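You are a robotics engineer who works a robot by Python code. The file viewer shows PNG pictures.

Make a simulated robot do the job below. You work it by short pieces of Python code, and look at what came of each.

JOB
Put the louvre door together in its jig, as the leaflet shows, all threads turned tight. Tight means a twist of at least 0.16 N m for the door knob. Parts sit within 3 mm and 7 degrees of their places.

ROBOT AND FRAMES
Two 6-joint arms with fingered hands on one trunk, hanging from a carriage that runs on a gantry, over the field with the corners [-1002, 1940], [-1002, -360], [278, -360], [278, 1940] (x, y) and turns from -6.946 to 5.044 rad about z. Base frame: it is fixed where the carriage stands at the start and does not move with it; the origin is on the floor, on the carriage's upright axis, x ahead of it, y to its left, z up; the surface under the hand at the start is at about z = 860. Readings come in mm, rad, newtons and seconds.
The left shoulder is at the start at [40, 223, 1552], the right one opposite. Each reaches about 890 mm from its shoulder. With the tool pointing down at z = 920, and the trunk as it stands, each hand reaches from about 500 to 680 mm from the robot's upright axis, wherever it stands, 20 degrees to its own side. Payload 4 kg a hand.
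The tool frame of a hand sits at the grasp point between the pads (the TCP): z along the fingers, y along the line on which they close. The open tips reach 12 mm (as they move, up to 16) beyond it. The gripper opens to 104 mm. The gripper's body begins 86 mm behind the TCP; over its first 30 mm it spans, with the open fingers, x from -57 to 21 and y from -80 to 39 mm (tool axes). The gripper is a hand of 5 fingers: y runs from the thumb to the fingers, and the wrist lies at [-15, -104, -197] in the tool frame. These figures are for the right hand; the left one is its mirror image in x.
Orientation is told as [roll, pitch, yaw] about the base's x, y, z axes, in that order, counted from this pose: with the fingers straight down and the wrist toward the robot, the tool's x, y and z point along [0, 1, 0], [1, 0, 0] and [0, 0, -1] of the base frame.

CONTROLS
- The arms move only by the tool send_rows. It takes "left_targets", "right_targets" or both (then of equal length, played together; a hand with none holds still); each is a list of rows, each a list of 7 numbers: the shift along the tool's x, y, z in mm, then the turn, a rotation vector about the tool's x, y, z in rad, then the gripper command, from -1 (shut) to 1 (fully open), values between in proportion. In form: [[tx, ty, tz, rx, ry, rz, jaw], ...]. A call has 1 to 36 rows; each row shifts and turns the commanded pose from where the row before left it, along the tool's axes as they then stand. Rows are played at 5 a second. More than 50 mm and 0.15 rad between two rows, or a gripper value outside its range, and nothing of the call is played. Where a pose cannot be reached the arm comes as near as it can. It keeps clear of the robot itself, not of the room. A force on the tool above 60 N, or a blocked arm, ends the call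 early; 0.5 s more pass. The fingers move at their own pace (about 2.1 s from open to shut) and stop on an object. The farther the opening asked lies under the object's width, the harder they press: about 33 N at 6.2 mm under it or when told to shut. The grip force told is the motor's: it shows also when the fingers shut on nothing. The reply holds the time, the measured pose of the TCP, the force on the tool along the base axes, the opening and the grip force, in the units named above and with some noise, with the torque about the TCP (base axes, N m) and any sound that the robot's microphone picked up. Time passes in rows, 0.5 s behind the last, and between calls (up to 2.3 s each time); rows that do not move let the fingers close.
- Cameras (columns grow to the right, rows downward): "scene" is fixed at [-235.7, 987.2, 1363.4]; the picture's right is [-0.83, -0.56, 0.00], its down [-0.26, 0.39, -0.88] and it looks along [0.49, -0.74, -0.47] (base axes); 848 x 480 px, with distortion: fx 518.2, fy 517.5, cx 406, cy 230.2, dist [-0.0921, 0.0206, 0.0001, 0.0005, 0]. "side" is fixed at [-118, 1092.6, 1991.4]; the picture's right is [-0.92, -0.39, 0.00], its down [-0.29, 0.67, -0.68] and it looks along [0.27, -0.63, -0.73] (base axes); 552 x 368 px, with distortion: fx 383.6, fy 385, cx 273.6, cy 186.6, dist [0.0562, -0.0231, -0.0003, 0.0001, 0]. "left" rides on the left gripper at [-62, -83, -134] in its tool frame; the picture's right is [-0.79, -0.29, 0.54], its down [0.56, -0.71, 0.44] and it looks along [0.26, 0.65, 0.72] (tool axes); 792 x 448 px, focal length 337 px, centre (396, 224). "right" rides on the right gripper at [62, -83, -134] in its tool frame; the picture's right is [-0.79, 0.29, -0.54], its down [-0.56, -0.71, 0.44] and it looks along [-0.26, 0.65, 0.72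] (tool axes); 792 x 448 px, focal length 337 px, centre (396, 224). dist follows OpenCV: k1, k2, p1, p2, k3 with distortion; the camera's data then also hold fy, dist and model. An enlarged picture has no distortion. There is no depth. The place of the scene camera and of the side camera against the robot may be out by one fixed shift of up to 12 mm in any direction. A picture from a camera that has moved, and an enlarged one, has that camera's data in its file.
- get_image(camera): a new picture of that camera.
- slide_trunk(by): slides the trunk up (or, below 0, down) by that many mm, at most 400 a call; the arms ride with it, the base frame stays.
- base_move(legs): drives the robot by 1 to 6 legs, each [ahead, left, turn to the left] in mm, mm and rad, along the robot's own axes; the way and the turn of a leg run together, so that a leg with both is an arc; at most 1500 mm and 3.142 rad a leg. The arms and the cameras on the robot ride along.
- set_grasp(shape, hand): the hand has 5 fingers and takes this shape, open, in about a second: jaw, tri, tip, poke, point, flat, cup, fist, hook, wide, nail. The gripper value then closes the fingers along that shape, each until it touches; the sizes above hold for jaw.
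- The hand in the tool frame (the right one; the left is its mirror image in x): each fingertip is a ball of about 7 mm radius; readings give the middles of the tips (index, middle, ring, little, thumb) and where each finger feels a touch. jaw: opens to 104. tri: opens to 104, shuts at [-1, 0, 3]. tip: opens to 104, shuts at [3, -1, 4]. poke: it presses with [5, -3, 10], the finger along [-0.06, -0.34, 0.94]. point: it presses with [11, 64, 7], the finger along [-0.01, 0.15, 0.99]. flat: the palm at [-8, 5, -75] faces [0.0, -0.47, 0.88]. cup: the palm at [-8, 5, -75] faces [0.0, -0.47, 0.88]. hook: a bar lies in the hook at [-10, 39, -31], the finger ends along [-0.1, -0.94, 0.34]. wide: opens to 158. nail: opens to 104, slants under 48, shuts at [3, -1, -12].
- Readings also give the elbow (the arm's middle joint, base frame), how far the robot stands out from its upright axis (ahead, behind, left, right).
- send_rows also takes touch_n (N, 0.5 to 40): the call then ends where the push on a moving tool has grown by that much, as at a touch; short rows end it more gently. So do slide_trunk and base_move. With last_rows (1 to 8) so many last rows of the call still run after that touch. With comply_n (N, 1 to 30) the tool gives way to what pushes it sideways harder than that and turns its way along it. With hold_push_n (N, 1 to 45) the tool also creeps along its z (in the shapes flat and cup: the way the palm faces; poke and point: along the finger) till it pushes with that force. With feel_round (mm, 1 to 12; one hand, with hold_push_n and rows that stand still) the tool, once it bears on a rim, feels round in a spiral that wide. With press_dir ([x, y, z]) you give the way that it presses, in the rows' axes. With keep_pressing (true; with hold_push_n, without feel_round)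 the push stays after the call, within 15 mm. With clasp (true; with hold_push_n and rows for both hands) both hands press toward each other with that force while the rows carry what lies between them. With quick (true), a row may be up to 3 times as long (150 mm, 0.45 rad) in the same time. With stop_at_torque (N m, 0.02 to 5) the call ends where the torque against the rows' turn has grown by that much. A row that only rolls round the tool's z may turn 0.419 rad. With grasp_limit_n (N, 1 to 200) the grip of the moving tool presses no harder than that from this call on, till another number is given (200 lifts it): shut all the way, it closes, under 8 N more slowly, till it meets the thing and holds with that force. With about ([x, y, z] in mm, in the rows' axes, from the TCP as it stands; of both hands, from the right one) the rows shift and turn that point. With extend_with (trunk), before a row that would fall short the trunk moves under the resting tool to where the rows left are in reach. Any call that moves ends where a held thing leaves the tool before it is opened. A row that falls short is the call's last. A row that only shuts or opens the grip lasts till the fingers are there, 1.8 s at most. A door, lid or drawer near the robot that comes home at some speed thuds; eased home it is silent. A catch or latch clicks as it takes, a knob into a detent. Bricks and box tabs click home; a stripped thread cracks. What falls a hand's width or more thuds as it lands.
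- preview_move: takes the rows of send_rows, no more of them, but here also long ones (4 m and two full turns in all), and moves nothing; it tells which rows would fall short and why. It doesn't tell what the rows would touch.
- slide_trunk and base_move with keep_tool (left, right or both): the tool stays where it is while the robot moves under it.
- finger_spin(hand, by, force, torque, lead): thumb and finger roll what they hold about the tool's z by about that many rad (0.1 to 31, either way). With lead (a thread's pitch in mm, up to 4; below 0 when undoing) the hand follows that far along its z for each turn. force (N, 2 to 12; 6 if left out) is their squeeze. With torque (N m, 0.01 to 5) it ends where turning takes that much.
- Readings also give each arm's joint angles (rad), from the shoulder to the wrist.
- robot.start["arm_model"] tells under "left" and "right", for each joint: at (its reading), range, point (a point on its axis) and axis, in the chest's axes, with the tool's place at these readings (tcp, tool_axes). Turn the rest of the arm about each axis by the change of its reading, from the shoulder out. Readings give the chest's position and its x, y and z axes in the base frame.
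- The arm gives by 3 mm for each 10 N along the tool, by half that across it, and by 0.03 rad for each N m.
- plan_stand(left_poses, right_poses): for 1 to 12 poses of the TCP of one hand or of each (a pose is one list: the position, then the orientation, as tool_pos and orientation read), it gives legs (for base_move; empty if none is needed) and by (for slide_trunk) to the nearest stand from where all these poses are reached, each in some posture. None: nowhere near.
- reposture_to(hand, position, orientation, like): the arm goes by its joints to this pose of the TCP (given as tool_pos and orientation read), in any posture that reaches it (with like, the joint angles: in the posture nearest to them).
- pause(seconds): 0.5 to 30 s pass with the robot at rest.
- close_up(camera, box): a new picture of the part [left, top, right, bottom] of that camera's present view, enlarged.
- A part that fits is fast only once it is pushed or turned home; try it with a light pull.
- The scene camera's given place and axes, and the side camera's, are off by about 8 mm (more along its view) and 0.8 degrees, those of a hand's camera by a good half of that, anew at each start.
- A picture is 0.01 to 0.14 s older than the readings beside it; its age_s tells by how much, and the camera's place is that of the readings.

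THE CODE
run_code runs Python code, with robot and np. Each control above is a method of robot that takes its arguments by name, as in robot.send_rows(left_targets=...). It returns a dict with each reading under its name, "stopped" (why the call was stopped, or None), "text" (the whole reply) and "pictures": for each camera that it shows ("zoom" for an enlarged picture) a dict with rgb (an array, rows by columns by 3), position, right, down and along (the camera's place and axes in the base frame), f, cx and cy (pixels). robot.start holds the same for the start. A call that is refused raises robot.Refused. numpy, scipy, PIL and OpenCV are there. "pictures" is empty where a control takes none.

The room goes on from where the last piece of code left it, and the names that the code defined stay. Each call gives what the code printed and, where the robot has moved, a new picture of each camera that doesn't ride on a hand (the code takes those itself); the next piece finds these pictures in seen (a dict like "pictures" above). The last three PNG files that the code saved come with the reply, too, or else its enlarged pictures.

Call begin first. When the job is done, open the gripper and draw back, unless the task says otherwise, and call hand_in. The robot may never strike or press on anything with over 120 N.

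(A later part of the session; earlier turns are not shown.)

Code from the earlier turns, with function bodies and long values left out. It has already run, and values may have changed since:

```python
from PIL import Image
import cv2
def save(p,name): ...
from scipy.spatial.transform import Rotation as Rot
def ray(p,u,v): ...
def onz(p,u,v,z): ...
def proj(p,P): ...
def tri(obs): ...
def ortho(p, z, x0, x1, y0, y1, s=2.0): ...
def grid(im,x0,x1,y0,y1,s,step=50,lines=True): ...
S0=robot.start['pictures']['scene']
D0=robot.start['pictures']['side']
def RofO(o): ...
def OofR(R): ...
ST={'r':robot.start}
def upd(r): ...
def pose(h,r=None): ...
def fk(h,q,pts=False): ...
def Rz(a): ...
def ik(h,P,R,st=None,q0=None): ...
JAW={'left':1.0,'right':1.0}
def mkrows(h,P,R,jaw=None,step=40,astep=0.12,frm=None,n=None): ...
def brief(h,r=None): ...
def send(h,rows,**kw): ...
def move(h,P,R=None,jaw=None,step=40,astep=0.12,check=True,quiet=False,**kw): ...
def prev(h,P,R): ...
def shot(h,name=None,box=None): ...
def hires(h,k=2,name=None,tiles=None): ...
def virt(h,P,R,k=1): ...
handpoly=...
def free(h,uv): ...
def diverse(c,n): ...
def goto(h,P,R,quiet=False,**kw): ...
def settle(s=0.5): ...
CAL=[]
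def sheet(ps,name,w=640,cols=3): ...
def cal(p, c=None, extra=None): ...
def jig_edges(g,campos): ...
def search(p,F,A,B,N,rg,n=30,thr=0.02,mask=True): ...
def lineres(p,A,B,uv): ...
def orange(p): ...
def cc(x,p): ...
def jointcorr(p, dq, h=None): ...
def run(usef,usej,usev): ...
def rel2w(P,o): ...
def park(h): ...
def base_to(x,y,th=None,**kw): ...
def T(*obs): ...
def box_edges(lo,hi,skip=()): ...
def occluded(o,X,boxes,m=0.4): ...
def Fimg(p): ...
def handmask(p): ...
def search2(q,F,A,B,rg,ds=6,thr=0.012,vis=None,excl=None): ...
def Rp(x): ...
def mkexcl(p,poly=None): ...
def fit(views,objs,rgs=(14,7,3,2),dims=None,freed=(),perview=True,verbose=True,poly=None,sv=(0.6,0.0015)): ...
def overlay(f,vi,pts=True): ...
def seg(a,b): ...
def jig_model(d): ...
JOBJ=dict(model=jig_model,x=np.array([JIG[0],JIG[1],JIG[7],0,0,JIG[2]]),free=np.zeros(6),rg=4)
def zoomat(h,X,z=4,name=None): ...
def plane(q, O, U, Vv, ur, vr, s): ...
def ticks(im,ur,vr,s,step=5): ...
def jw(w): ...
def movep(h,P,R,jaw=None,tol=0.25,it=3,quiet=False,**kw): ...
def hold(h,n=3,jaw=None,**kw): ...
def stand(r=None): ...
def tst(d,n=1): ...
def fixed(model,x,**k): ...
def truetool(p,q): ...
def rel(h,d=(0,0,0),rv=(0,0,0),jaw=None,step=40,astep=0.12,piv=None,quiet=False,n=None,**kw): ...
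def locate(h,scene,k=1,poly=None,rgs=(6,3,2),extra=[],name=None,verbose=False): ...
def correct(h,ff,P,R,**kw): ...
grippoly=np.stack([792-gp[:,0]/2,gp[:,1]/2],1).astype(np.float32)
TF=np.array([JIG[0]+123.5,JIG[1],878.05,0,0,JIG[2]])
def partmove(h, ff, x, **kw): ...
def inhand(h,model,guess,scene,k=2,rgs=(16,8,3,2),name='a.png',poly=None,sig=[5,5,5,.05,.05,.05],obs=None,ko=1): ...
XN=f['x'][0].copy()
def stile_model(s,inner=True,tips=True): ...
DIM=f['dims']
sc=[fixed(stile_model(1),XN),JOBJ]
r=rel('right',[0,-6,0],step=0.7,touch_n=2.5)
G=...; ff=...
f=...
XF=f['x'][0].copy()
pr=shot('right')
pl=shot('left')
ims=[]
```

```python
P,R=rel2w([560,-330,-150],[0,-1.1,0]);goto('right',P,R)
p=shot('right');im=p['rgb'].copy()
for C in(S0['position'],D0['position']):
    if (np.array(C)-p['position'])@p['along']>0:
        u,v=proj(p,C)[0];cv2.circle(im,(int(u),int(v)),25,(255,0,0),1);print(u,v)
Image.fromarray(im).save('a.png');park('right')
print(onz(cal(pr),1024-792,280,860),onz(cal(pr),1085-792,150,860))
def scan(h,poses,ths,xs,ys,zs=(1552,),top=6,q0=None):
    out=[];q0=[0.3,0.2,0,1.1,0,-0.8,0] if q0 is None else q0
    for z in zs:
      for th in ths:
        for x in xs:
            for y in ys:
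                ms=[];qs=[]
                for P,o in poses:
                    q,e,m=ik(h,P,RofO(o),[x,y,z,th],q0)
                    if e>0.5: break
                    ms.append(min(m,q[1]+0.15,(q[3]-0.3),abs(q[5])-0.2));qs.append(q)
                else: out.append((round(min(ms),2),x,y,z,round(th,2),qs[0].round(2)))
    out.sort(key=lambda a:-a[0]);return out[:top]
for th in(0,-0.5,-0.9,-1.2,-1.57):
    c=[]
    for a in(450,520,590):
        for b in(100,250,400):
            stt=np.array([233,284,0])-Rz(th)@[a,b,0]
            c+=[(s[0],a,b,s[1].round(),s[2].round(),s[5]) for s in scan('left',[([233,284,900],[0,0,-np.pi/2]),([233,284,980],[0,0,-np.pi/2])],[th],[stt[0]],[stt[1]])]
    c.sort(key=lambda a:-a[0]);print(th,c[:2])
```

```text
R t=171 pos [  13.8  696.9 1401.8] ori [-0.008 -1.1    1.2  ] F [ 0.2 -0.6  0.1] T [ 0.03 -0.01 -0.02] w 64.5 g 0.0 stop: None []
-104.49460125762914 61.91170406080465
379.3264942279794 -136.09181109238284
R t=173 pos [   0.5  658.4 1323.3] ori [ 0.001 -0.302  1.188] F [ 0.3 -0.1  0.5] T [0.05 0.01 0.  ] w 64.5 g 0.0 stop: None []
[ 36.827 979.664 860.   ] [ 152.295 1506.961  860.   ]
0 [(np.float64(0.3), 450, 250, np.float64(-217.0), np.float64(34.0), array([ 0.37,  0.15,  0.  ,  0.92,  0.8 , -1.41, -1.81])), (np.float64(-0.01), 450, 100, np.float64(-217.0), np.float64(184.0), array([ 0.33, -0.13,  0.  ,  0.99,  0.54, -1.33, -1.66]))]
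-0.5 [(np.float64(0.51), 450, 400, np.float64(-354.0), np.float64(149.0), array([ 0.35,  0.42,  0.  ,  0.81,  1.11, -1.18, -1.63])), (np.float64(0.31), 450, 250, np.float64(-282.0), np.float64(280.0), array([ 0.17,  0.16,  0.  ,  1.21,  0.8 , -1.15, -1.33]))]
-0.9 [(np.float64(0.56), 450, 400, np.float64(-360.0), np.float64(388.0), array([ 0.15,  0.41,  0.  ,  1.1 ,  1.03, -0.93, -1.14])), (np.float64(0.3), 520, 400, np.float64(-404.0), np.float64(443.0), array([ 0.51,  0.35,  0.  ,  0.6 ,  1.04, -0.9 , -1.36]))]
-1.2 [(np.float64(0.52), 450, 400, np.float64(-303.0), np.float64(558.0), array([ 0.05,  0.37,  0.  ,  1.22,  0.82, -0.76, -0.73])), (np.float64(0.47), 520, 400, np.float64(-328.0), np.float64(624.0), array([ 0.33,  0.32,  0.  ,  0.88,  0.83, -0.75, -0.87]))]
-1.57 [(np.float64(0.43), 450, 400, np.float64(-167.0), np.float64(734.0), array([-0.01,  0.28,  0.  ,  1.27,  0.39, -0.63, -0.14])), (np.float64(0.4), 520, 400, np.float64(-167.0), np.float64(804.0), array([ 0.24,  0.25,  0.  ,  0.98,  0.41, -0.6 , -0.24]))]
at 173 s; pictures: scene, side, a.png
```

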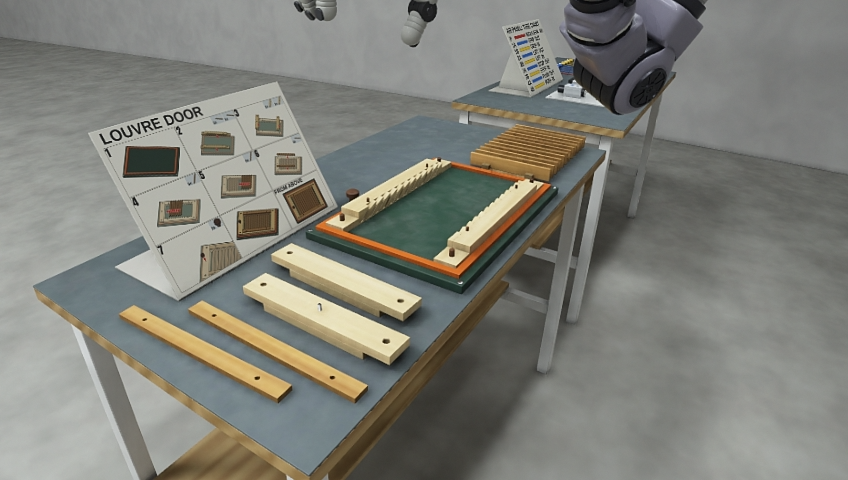

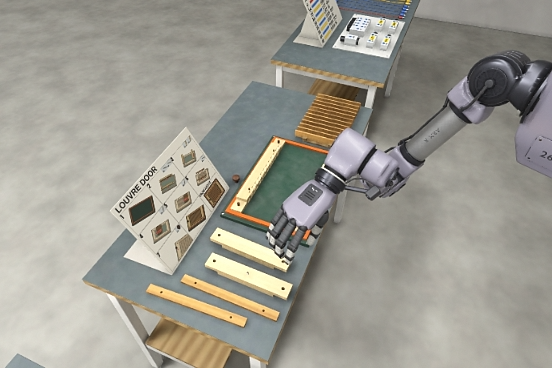

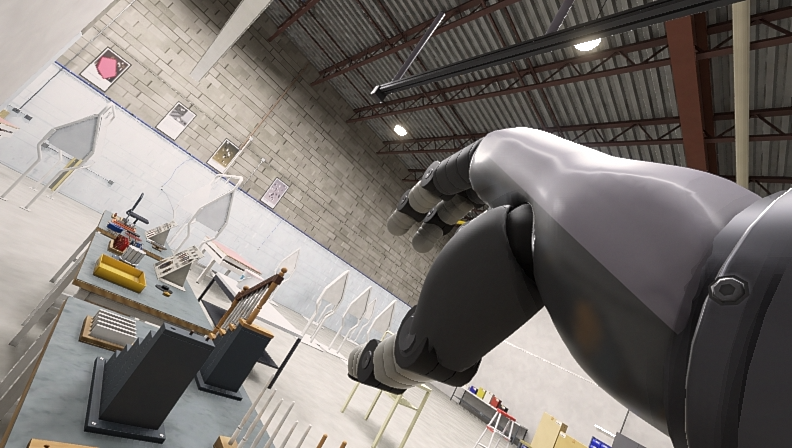

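```python
r=upd(robot.base_move(legs=[[0,0,-1.8]]));base_to(-355,500,-0.6)
YW=-np.pi/2
V=[]
for P,o in (([215,470,1120],[0.0,0,-0.9]),([260,470,1060],[0.45,0.2,YW]),([230,420,1000],[0.3,0.0,YW]),([205,530,990],[0,0,YW])):
    P=np.array(P,float);R=Rot.from_euler('xy',o[:2]).as_matrix()@RofO([0,0,o[2]])
    print(ik('left',P,R))
    if goto('left',P,R) is None: continue
    settle();V.append(hires('left',2))
sheet(V,'a.png',900,2)
```

```text
stand [-356.5    498.    1551.3     -0.601] None
(array([ 0.063,  0.239,  0.   ,  1.958,  0.387, -1.374, -0.185]), np.float64(2.091488928335546e-11), np.float64(0.5552649967632488))
L t=182 pos [ 215.5  470.8 1119.6] ori [ 0.     0.001 -0.9  ] F [-0.8 -0.2 -0.1] T [0.02 0.   0.  ] w 103.6 g 0.1 stop: None []
(array([ 0.622,  0.156,  0.   ,  1.04 ,  0.4  , -1.736, -0.994]), np.float64(7.812973365776221e-13), np.float64(0.27158687662996184))
L t=184 pos [ 261.3  469.2 1060.2] ori [-0.223  0.439 -1.669] F [-0.3 -1.   0. ] T [0.04 0.02 0.04] w 103.6 g 0.0 stop: None []
(array([ 0.418,  0.055,  0.   ,  1.21 ,  0.34 , -1.439, -1.   ]), np.float64(3.0075029521258995e-13), np.float64(0.4562443040173143))
L t=186 pos [ 230.1  418.9 1001.8] ori [ 0.003  0.301 -1.569] F [0.  0.4 0.4] T [ 0.    0.   -0.03] w 103.6 g 0.0 stop: None []
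(array([ 0.062,  0.43 ,  0.   ,  1.527,  0.987, -1.252, -1.074]), np.float64(1.8447256235484438e-13), np.float64(0.7547419128589614))
L t=187 pos [204.5 530.6 988.5] ori [-0.004  0.003 -1.574] F [-0.8  0.  -0.3] T [-0.02 -0.02  0.01] w 103.7 g 0.1 stop: None []
at 188 s; pictures: scene, side, a.png
```

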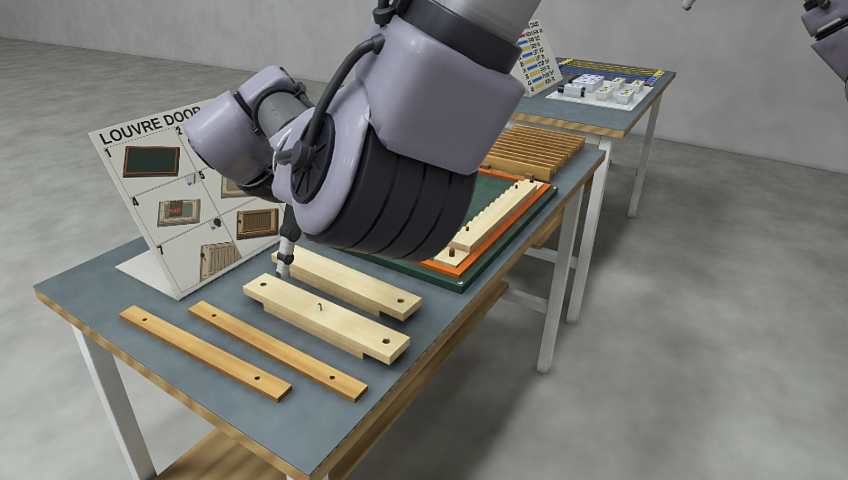

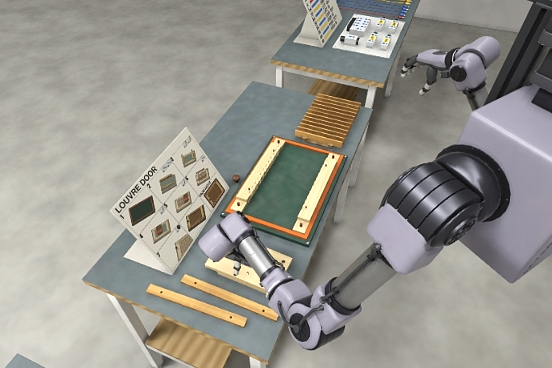

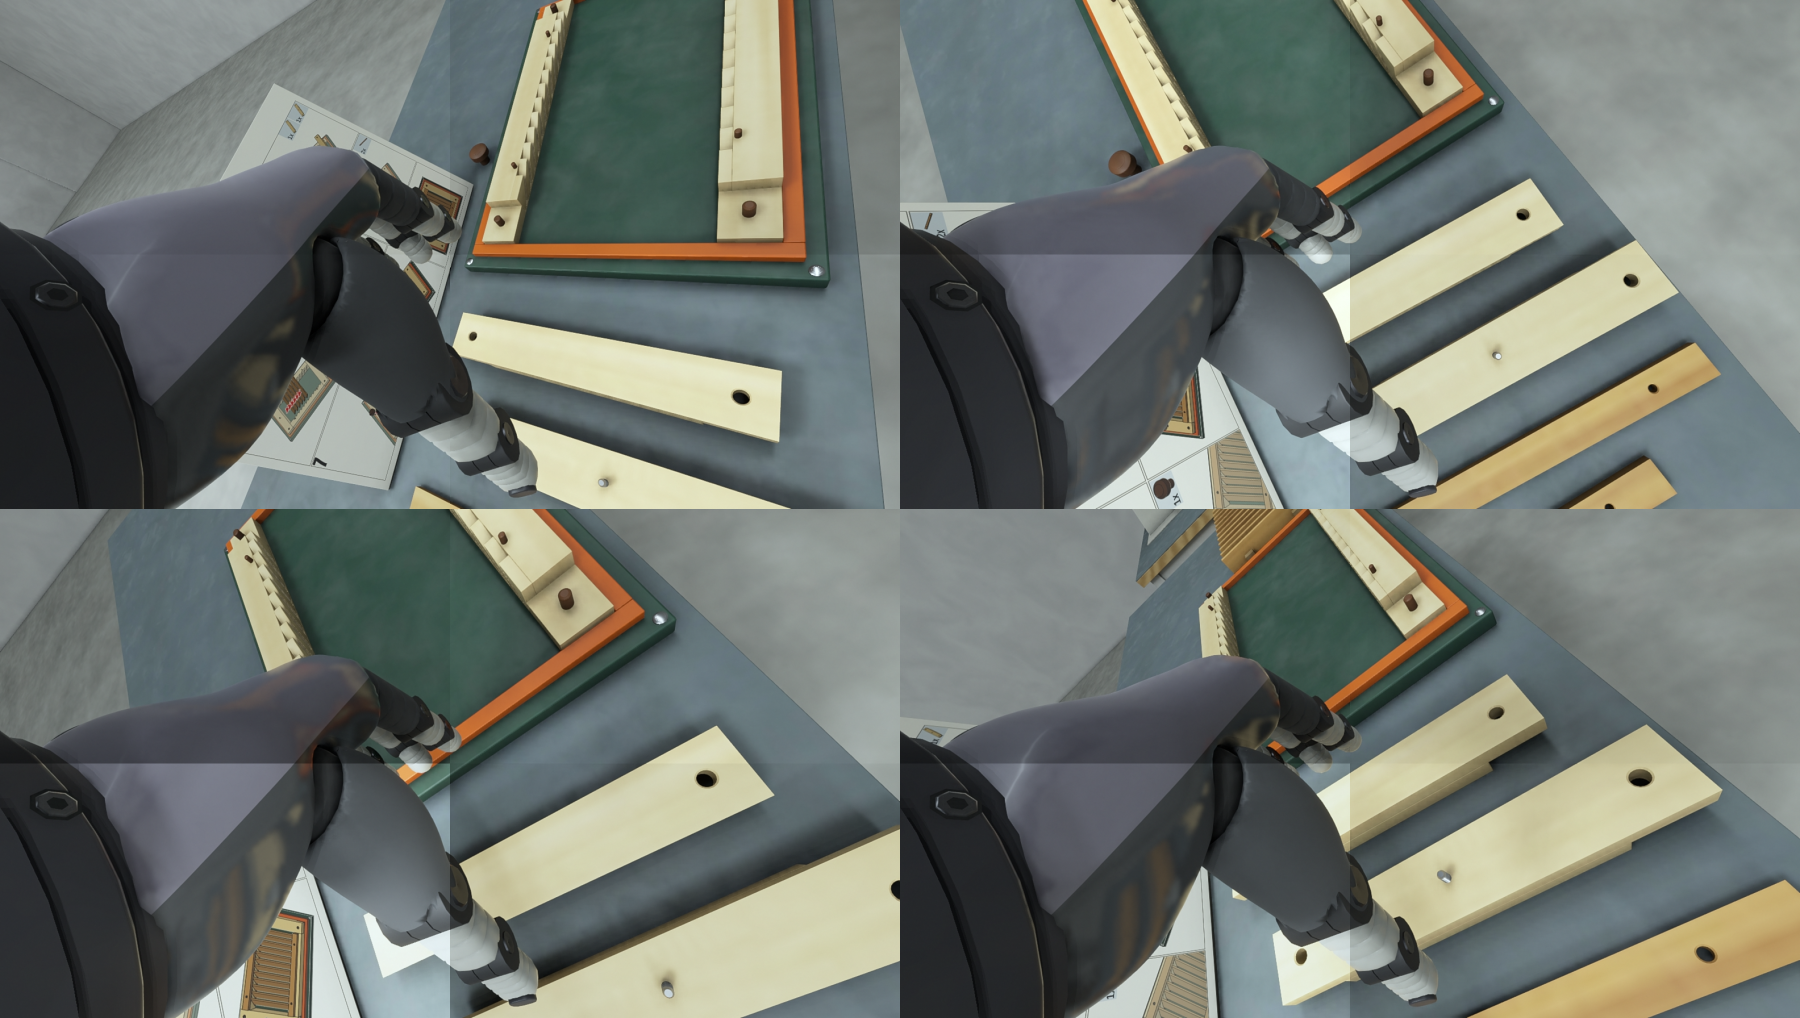

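```python
def circ(c,r,n=10):
    a=np.linspace(0,2*np.pi,n+1);rr=r/ (0.5*(1+np.cos(np.pi/n)))*1.0
    P=np.array(c,float)+np.stack([rr*np.cos(a),rr*np.sin(a),0*a],1);return [(P[i],P[i+1]) for i in range(n)]
def rail_model(d):
    L,W,H,h,l=d['rL']/2,d['rW']/2,d['rH'],d['rh'],d['rl']/2;E=[]
    for e in(1,-1):
        E+=[seg([e*L,-W,H],[e*L,W,H]),seg([e*L,-W,h],[e*L,W,h]),seg([-L,e*W,H],[L,e*W,H]),seg([-l,e*W,0],[l,e*W,0])]
        for t in(1,-1): E+=[seg([e*l,t*W,h],[e*L,t*W,h]),seg([e*l,t*W,0],[e*l,t*W,h]),seg([e*L,t*W,h],[e*L,t*W,H])]
        E+=circ([e*d['rs']/2,0,H],d['rd']/2)
    return E,[([-L,-W,h],[L,W,H]),([-l,-W,0],[l,W,H])]
def strip_model(d):
    L,W,H=d['sL']/2,d['sW']/2,d['sH'];E=box_edges([-L,-W,0],[L,W,H])
    for e in(1,-1): E+=circ([e*d['ss']/2,d['so'],H],d['sd']/2,8)
    return E,[([-L,-W,0],[L,W,H])]
DIM.update(rL=292,rW=50,rH=28,rh=14,rl=201,rs=247,rd=11,sL=338,sW=26,sH=10,ss=240,so=0,sd=7)
for z in(870,):
    Image.fromarray(grid(ortho(cal(V[1]),z,20,300,560,740,4),20,300,560,740,4,20,False)).save('b.png')
print([onz(S0,*uv,880).round() for uv in[(144,319),(257,378),(214,317),(332,377)]])
print(tri([(cal(V[1]),(1652-900)*1.76,388*1.76),(cal(V[3]),(1705-900)*1.76,(954-509)*1.76)]))
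scene1=[fixed(stile_model(1,inner=False),XN,rg=4),fixed(stile_model(-1,inner=False),XF,rg=4),JOBJ]
objs=[dict(model=rail_model,x=np.array([236,435.5,860,0,0,-0.047]),free=[1,1,0,0,0,1]),dict(model=rail_model,x=np.array([200.5,529,860,0,0,-0.015]),free=[1,1,0,0,0,1])]+scene1
f=fit(V+[CAL[5]],objs,dims=DIM,freed=['rL','rW','rH','rh','rl','rs','rd'],rgs=(10,5,3,2),sv=(1,0.002),poly=handpoly);DIM=f['dims'];RA,RB=f['x'][:2]
Image.fromarray(overlay(f,3)).save('a.png')
```

```text
[array([447., 692., 880.]), array([206., 678., 880.]), array([361., 626., 880.]), array([126., 621., 880.])]
(array([108.533, 613.346, 864.873]), array([0.248, 0.248]))
pts 2291 med 0.13 {'rL': 292.39, 'rW': 49.95, 'rH': 28.34, 'rh': 14.1, 'rl': 200.87, 'rs': 246.63, 'rd': 10.23}
 obj 0 [236.64 435.45 860.  ] [0.0, 0.0, -0.048] n 647
 obj 1 [200.77 529.96 860.  ] [0.0, 0.0, -0.0175] n 419
 view corr [[1.0, -0.4, 1.1, -0.2, 1.4, 0.7], [0.9, -0.0, -0.1, -0.0, 0.8, 0.0], [0.1, 0.1, 0.3, -0.6, 2.1, -1.3], [0.2, 0.4, 0.2, -0.4, 0.7, -0.6], [-0.2, -0.4, -0.2, 0.4, 0.2, -0.0]]
at 188 s; pictures: b.png, a.png
```

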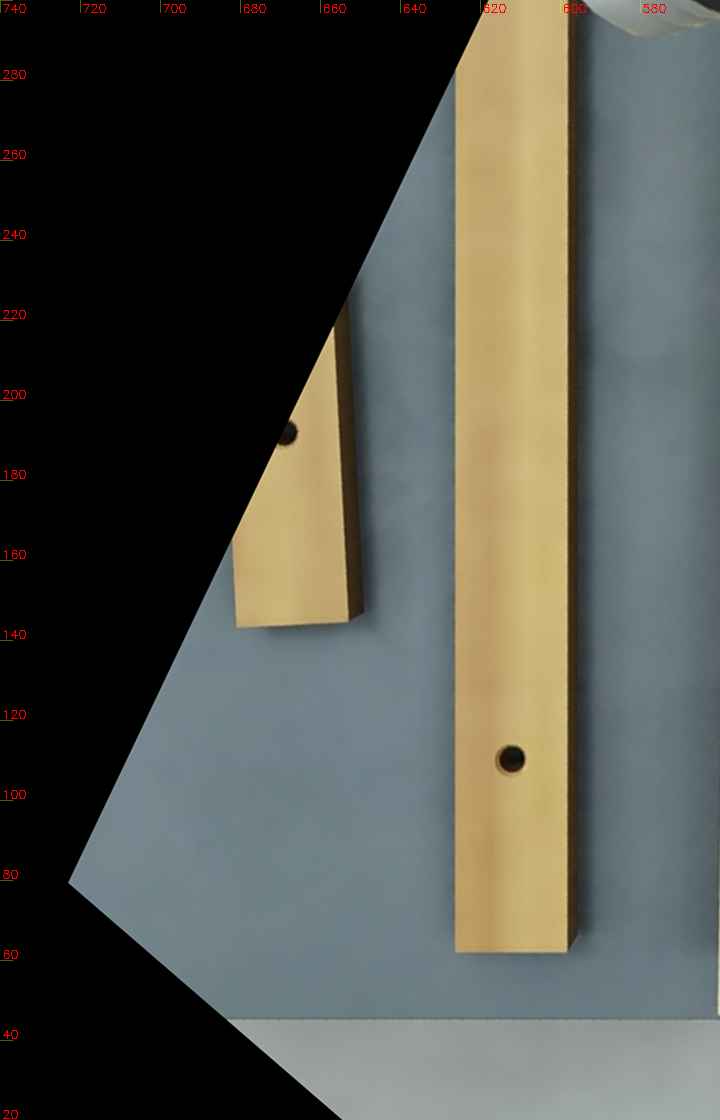

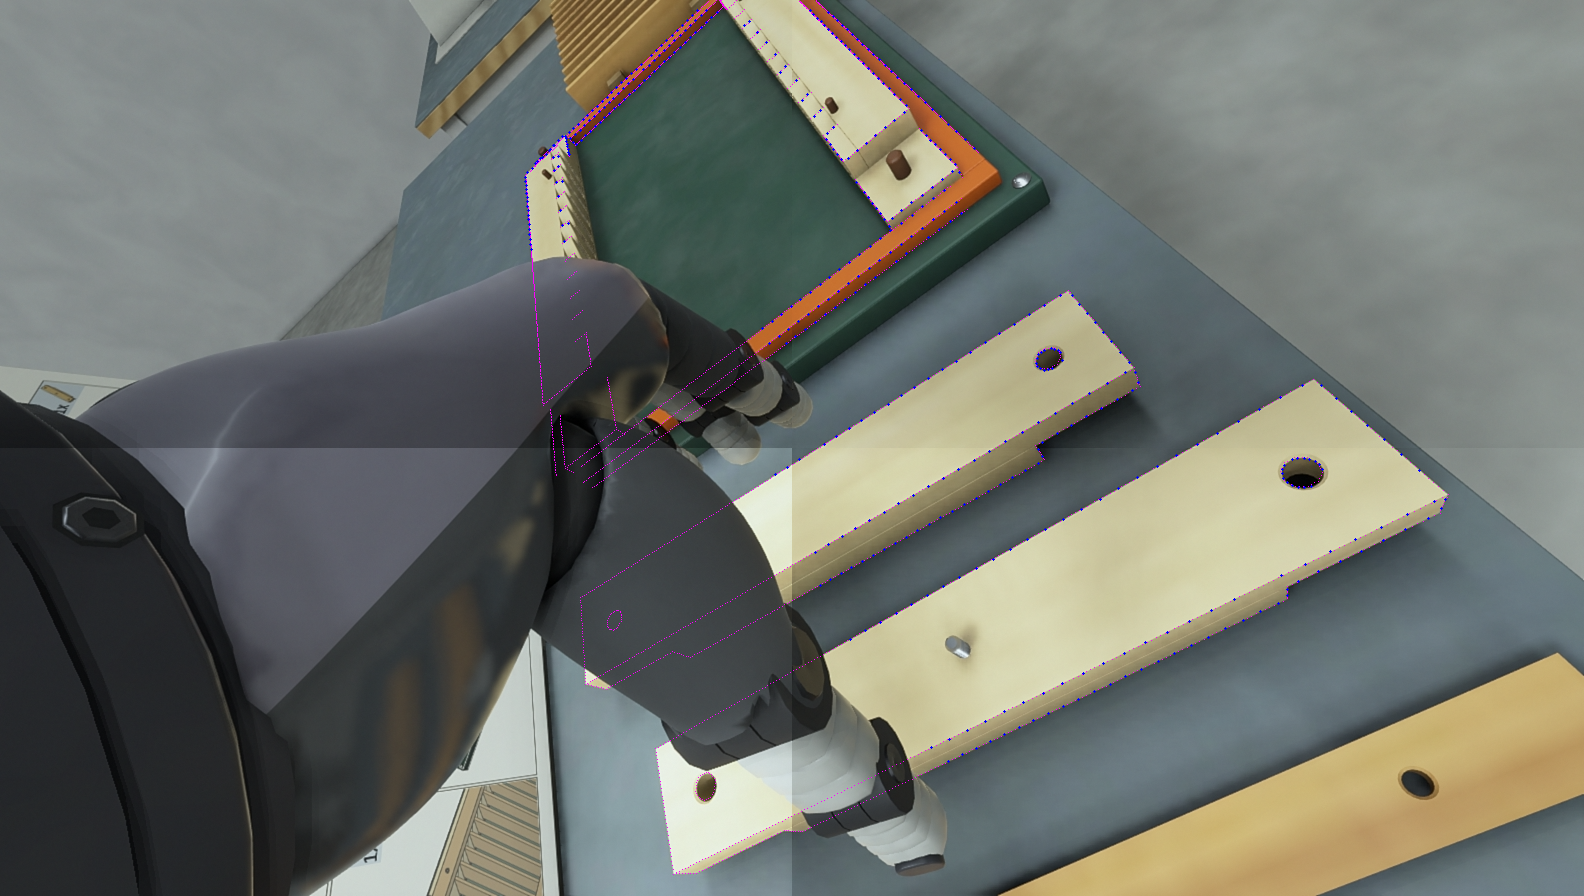

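```python
def crop(q,X,half=30,z=8,mark=None):
    u,v=proj(q,X)[0];M=np.array([[z,0,-(u-half)*z],[0,z,-(v-half)*z]],float)
    im=cv2.warpAffine(q['rgb'],M,(int(2*half*z),int(2*half*z)),flags=cv2.INTER_CUBIC)
    if mark is not None:
        for a,b in proj(q,mark): cv2.circle(im,(int(round((a-u+half)*z)),int(round((b-v+half)*z))),1,(0,255,255),-1)
    return im
def ring(c,r,n=24): a=np.linspace(0,2*np.pi,n,endpoint=False);return np.array(c)+np.stack([r*np.cos(a),r*np.sin(a),0*a],1)
def W(x,l): return x[:3]+Rp(x)@np.array(l,float)
ims=[]
for i in(0,1,2):
    c=W(XN,[0,195,13.7]);ims.append(crop(f['Q'][i],c+[0,0,7],mark=np.r_[ring(c,5),ring(c+[0,0,13.5],3.5)]))
ims2=[]
for i in(0,1,2):
    c=W(XN,[8,120,28.1]);ims2.append(crop(f['Q'][i],c+[0,0,4],mark=np.r_[ring(c,3),ring(c+[0,0,8],2)]))
Image.fromarray(np.vstack([np.hstack(ims),np.hstack(ims2)])).save('a.png')
r=upd(robot.set_grasp(shape='tri',hand='left'));JAW['left']=1.0
hold('left',4,jaw=jw(70));print(ST['r']['left_fingertips'],ST['r']['left_width']);shot('left','b.png')
```

```text
[[-8.2, 41.7, 4.0], [9.8, 42.2, 3.8], [26.3, -8.0, -56.4], [42.3, -10.3, -61.7], [-0.4, -43.3, 3.0]] 67.8
at 191 s; pictures: scene, side, a.png, b.png
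```

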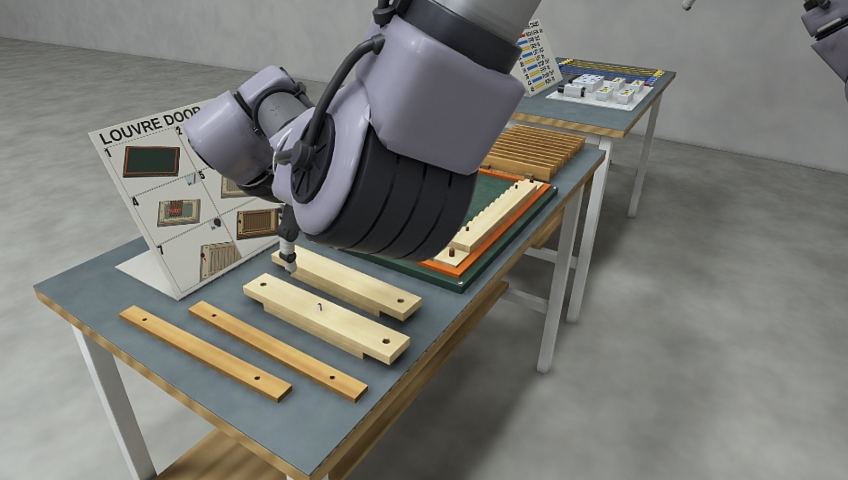

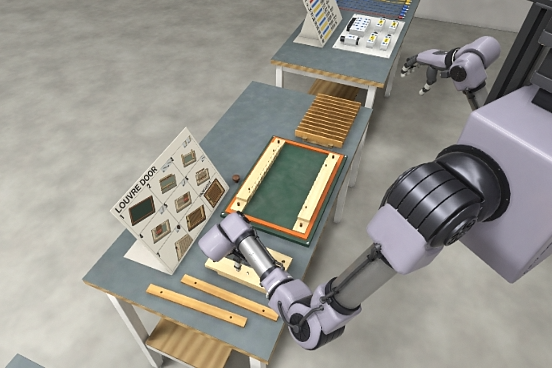

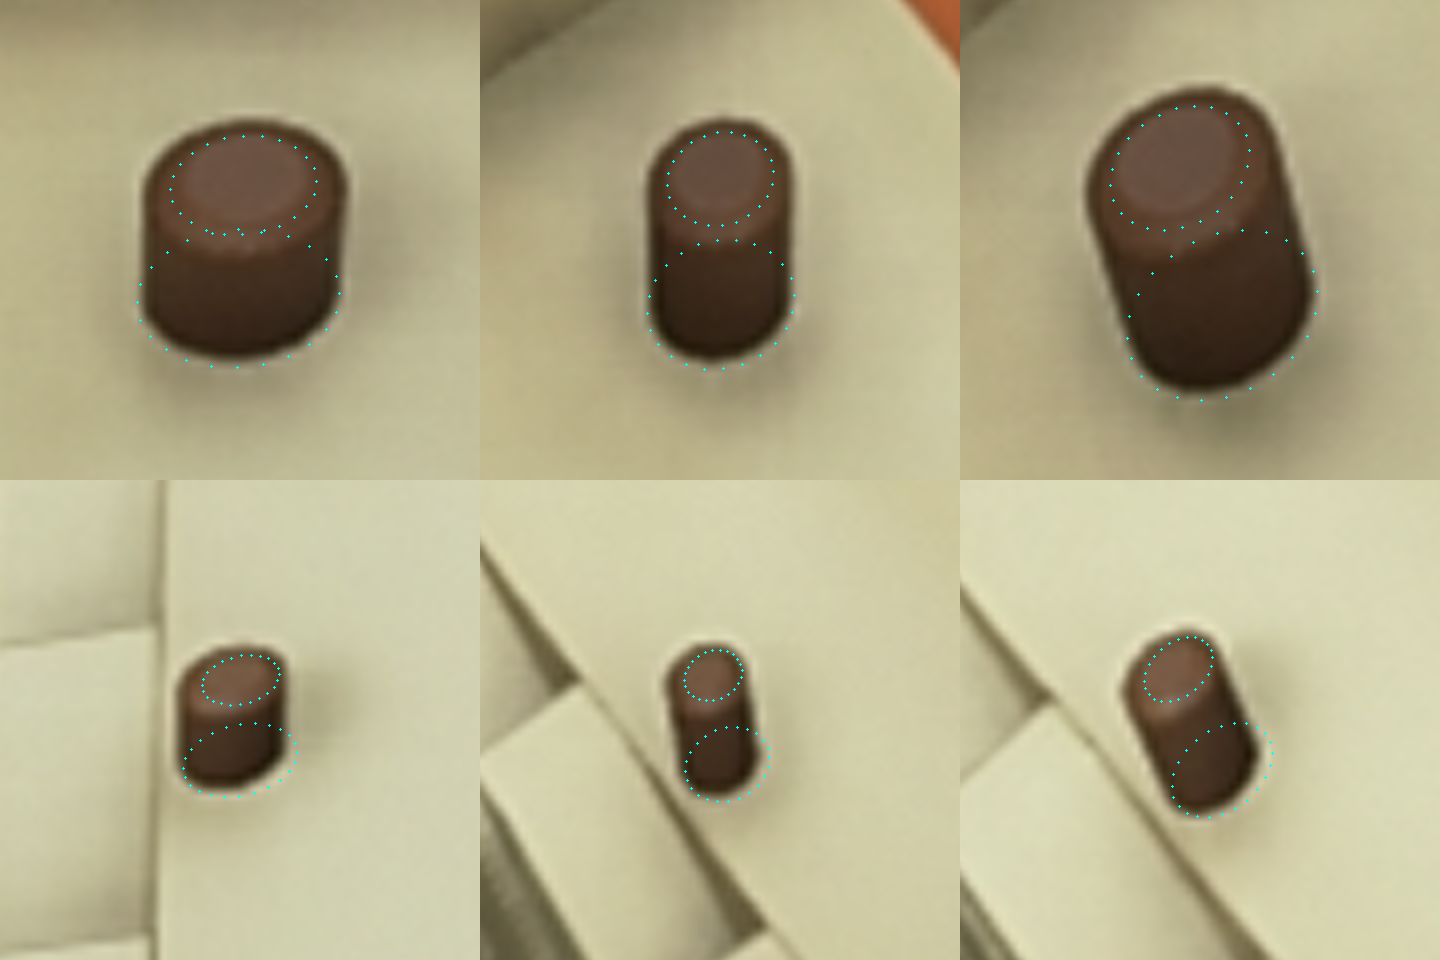

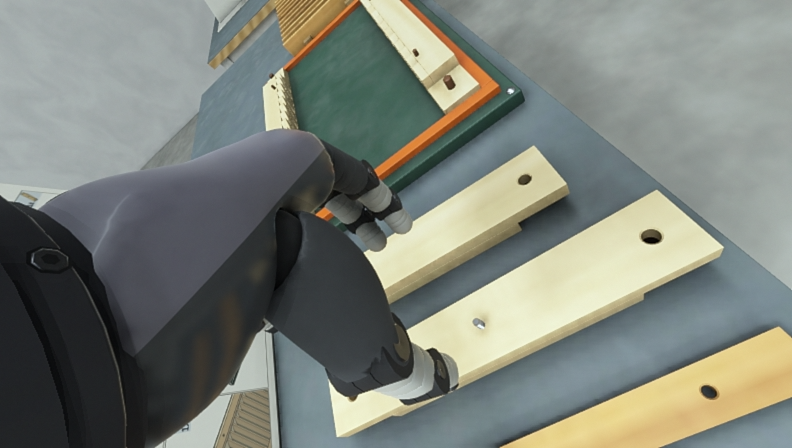

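```python
def pick(h,model,x,loc,yaw,scene,open_w,force=33,up=50,rgs=(6,3,2)):
    Pg=W(x,loc);o=[0,0,yaw+x[5]]
    assert goto(h,Pg+[0,0,up],o,jaw=jw(open_w)) is not None
    ff=locate(h,[fixed(model,x)]+scene,k=2,poly=grippoly,rgs=rgs)
    r=correct(h,ff,Pg,o,touch_n=5);assert not r['stopped']
    ff=locate(h,[fixed(model,x)]+scene,k=2,poly=grippoly,rgs=rgs)
    r=hold(h,8,jaw=-1,grasp_limit_n=force);brief(h);print(r.get(h+'_touch'))
    Pt,Rt=ff['tool'];return (Rt.T@(x[:3]-Pt),Rt.T@Rp(x))
G=pick('left',rail_model,RB,[0,0,22],YW,[fixed(rail_model,RA)]+scene1,70)
rel('left',[0,0,15],step=5);rel('left',[0,0,55],step=20)
ff=inhand('left',rail_model,G,[fixed(rail_model,RA)]+scene1);G=ff['grip']
```

```text
L t=192 pos [200.2 528.6 932.9] ori [ 0.001 -0.006 -1.581] F [ 0.5  0.1 -0.3] T [ 0.   -0.02 -0.02] w 67.8 g 0.1 stop: None []
seen tool [201.92 531.27 931.35] [-0.0023, -0.006, -1.5806] n 468
L t=194 pos [200.  530.8 883.1] ori [ 0.012  0.004 -1.593] F [-0.6  0.6  0.1] T [0.01 0.   0.02] w 67.8 g 0.0 stop: None []
seen tool [202.18 531.63 881.83] [0.0084, 0.0028, -1.5939] n 367
L t=197 pos [199.9 530.7 883.2] ori [ 0.01   0.005 -1.593] F [-0.08 -0.1   0.12] T [-0.01  0.03 -0.02] w 38.1 g 32.8 stop: None []
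[[-8.1, 24.2, 3.7], [9.8, 24.5, 2.3], None, None, [1.2, -24.3, 2.7]]
L t=198 pos [199.  530.  898.7] ori [ 0.012  0.005 -1.593] F [ 0.1  0.2 -2.4] T [ 0.   -0.02 -0.02] w 37.8 g 33.8 stop: None []
L t=199 pos [199.2 528.6 953.3] ori [ 0.012  0.005 -1.593] F [ 0.5  0.5 -2.3] T [0.01 0.02 0.  ] w 37.8 g 32.9 stop: None []
part [199.84 528.69 928.8 ] [0.0019, -0.0179, -0.0025] n [130, 41, 59, 49, 140] in tool [-1.39  2.01 22.44] tool [201.1 530.6 951.3] [0.0094, 0.0039, -1.593]
at 199 s; pictures: scene, side, a.png
```

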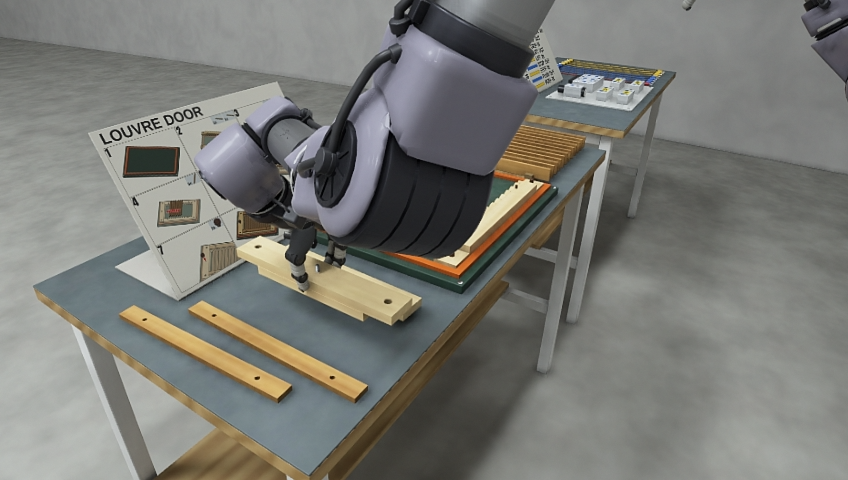

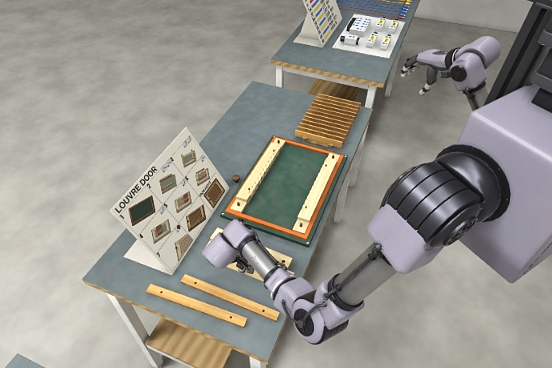

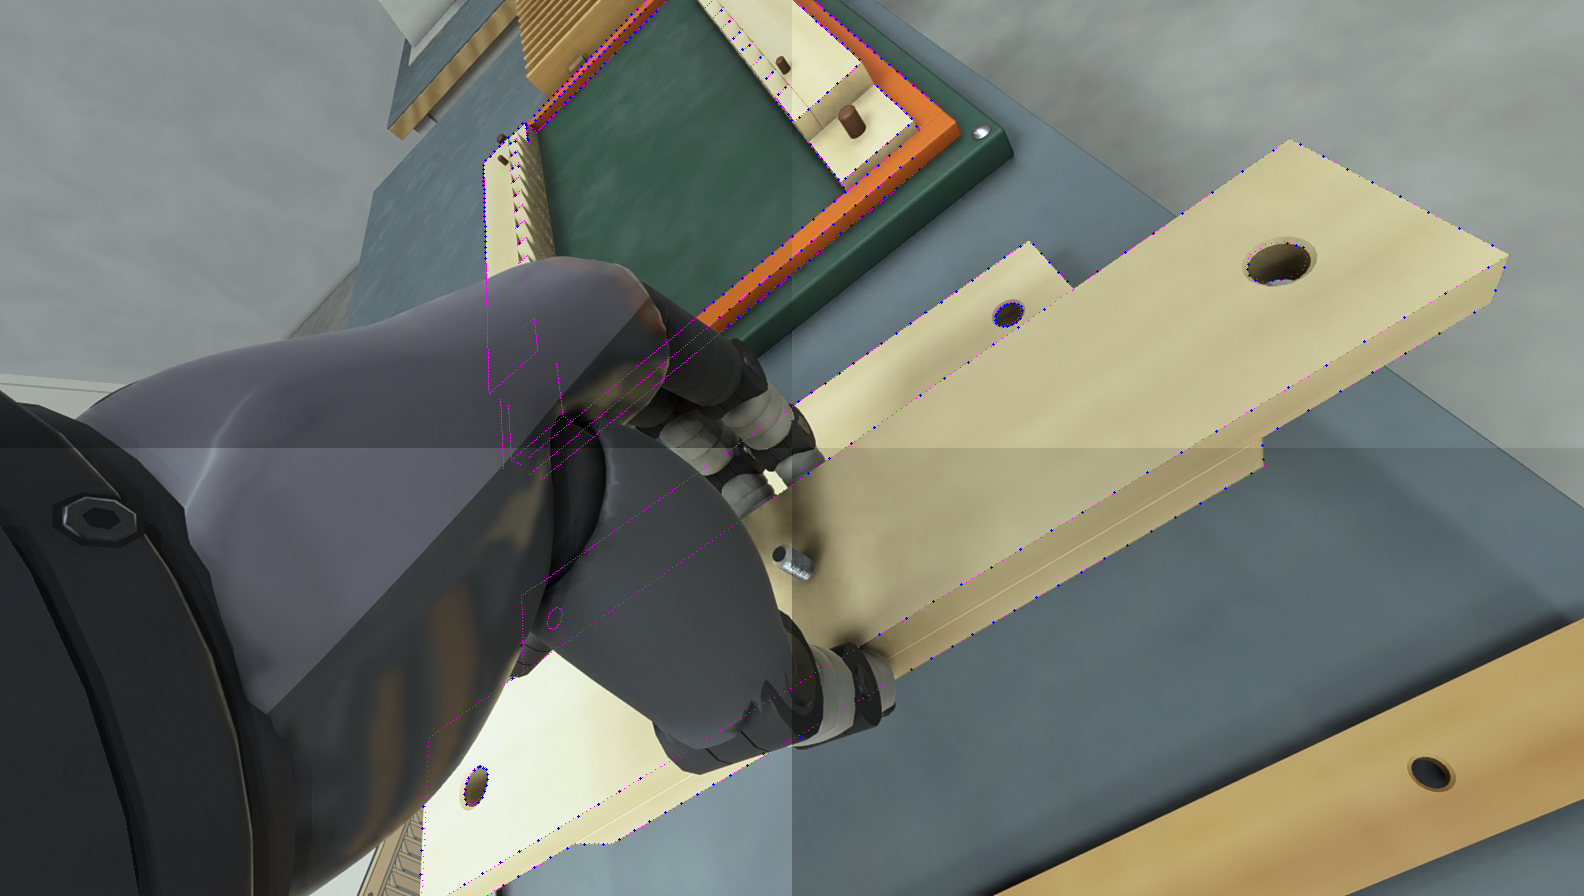

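```python
def base_by(dx,dy,**kw):
    st=stand();d=Rz(st[3]).T@[dx,dy,0];r=upd(robot.base_move(legs=[[float(d[0]),float(d[1]),0]],**kw));print('stand',stand(),r['stopped']);return r
def railtarget(e):
    a=W(XN,[0,e*195,0]);b=W(XF,[0,e*195,0]);return np.r_[(a+b)/2,0,0,np.arctan2(b[1]-a[1],b[0]-a[0])]
TB=railtarget(1);print(TB)
base_by(TB[0]-ff['x'][0][0],TB[1]-ff['x'][0][1])
ff=inhand('left',rail_model,G,scene1,name=None);G=ff['grip']
partmove('left',ff,TB+[0,0.5,20,0,0,0],step=15)
ff=inhand('left',rail_model,G,scene1,rgs=(8,3,2));G=ff['grip']
```

```text
[233.406 283.674 878.05    0.      0.     -0.001]
stand [-322.     255.3   1552.1     -0.601] None
part [234.19 282.94 929.3 ] [0.0121, 0.0007, -0.0358] n [126, 62, 25, 157] in tool [-0.68  1.99 22.46] tool [234.8 284.8 951.8] [0.0076, 0.0055, -1.5949]
L t=202 pos [233.3 285.9 922.5] ori [ 0.014 -0.003 -1.554] F [ 0.3  0.4 -2.8] T [-0.01 -0.02  0.03] w 37.2 g 33.3 stop: None []
part [233.85 285.68 898.48] [0.0024, -0.0064, 0.0229] n [124, 45, 35, 187] in tool [-1.2   1.75 22.14] tool [234.8 287.5 920.6] [0.012, -0.0039, -1.5556]
at 202 s; pictures: scene, side, a.png
```

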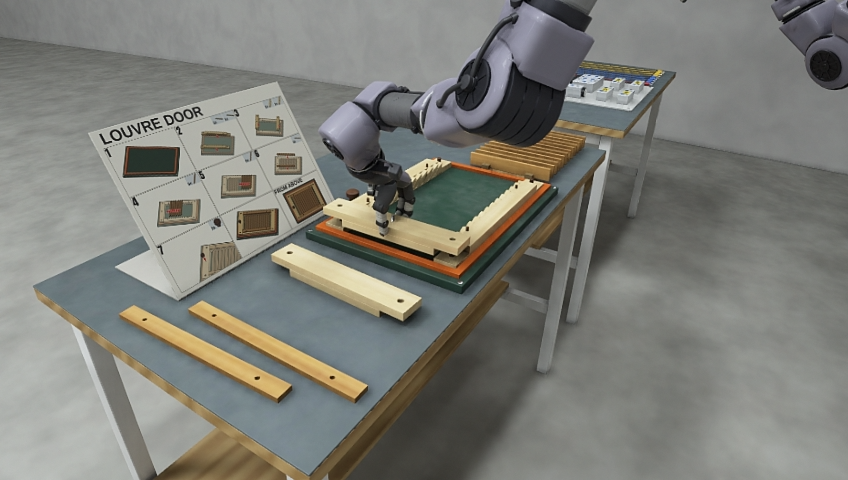

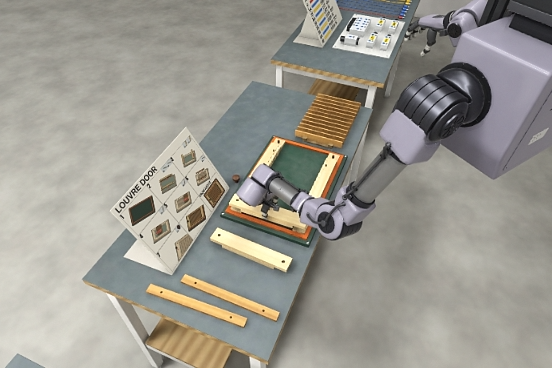

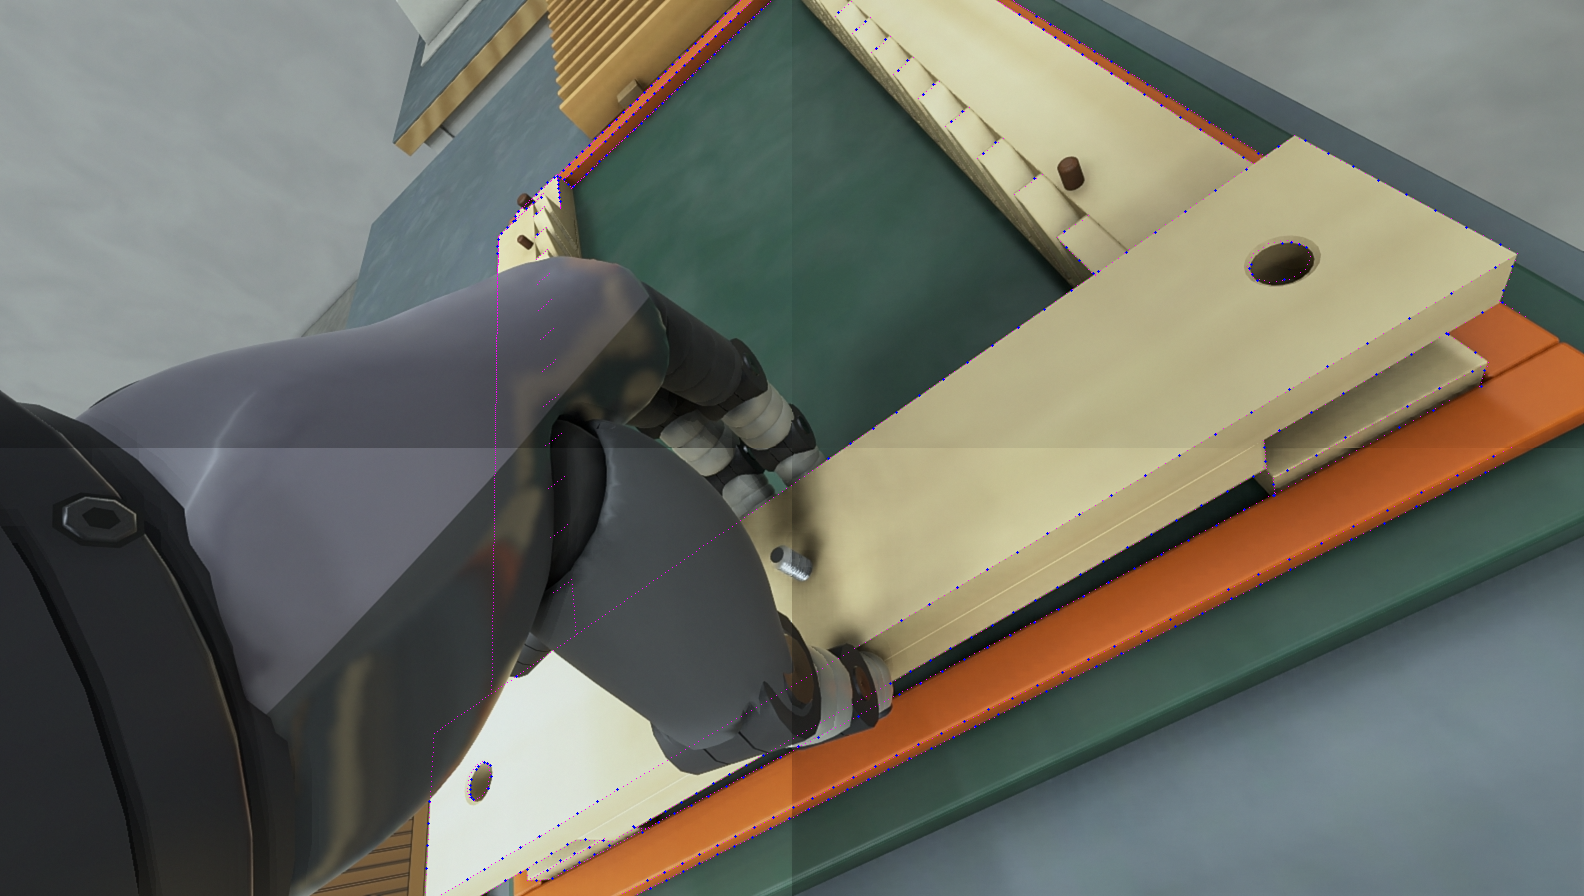

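```python
for i in range(5):
    settle(0.5+0.13*i);ff=inhand('left',rail_model,G,scene1,k=1,rgs=(5,3,2),name='a.png');G=ff['grip'];print(np.round(Rot.from_matrix(G[1]@np.diag([1,-1,-1])).as_rotvec(),4).tolist(),ST['r']['left_fingertips'][:2],ST['r']['left_fingertips'][4])
```

```text
part [233.59 285.82 898.35] [0.0055, -0.0022, 0.0206] n [139, 41, 39, 184] in tool [-1.06  1.69 22.33] tool [234.3 287.6 920.7] [0.0128, -0.0029, -1.5561]
[0.0085, -0.0106, -0.0059] [[-8.2, 29.1, 3.4], [9.6, 29.1, 3.7]] [0.7, -29.0, 3.6]
part [233.55 285.86 898.35] [0.006, -0.0016, 0.0203] n [140, 42, 39, 186] in tool [-1.04  1.69 22.35] tool [234.3 287.6 920.7] [0.0125, -0.0028, -1.5563]
[0.0088, -0.011, -0.0058] [[-8.2, 29.1, 3.4], [9.6, 29.1, 3.7]] [0.7, -29.0, 3.6]
part [233.65 285.87 898.39] [0.0057, -0.0014, 0.0203] n [139, 41, 38, 183] in tool [-1.03  1.69 22.32] tool [234.4 287.6 920.7] [0.0124, -0.0028, -1.5562]
[0.0086, -0.0111, -0.0057] [[-8.2, 29.1, 3.4], [9.6, 29.1, 3.7]] [0.7, -29.0, 3.6]
part [233.63 285.87 898.37] [0.0058, -0.0016, 0.0204] n [140, 43, 37, 183] in tool [-1.03  1.7  22.35] tool [234.4 287.6 920.7] [0.0127, -0.0028, -1.5562]
[0.0087, -0.0111, -0.0057] [[-8.2, 29.1, 3.4], [9.6, 29.1, 3.7]] [0.7, -29.0, 3.6]
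part [233.59 285.87 898.35] [0.006, -0.0018, 0.0205] n [138, 43, 37, 181] in tool [-1.05  1.69 22.35] tool [234.3 287.6 920.7] [0.0126, -0.0028, -1.5562]
[0.0088, -0.0108, -0.0058] [[-8.2, 29.1, 3.4], [9.6, 29.1, 3.7]] [0.7, -29.0, 3.6]
at 206 s; pictures: scene, side, a.png
```

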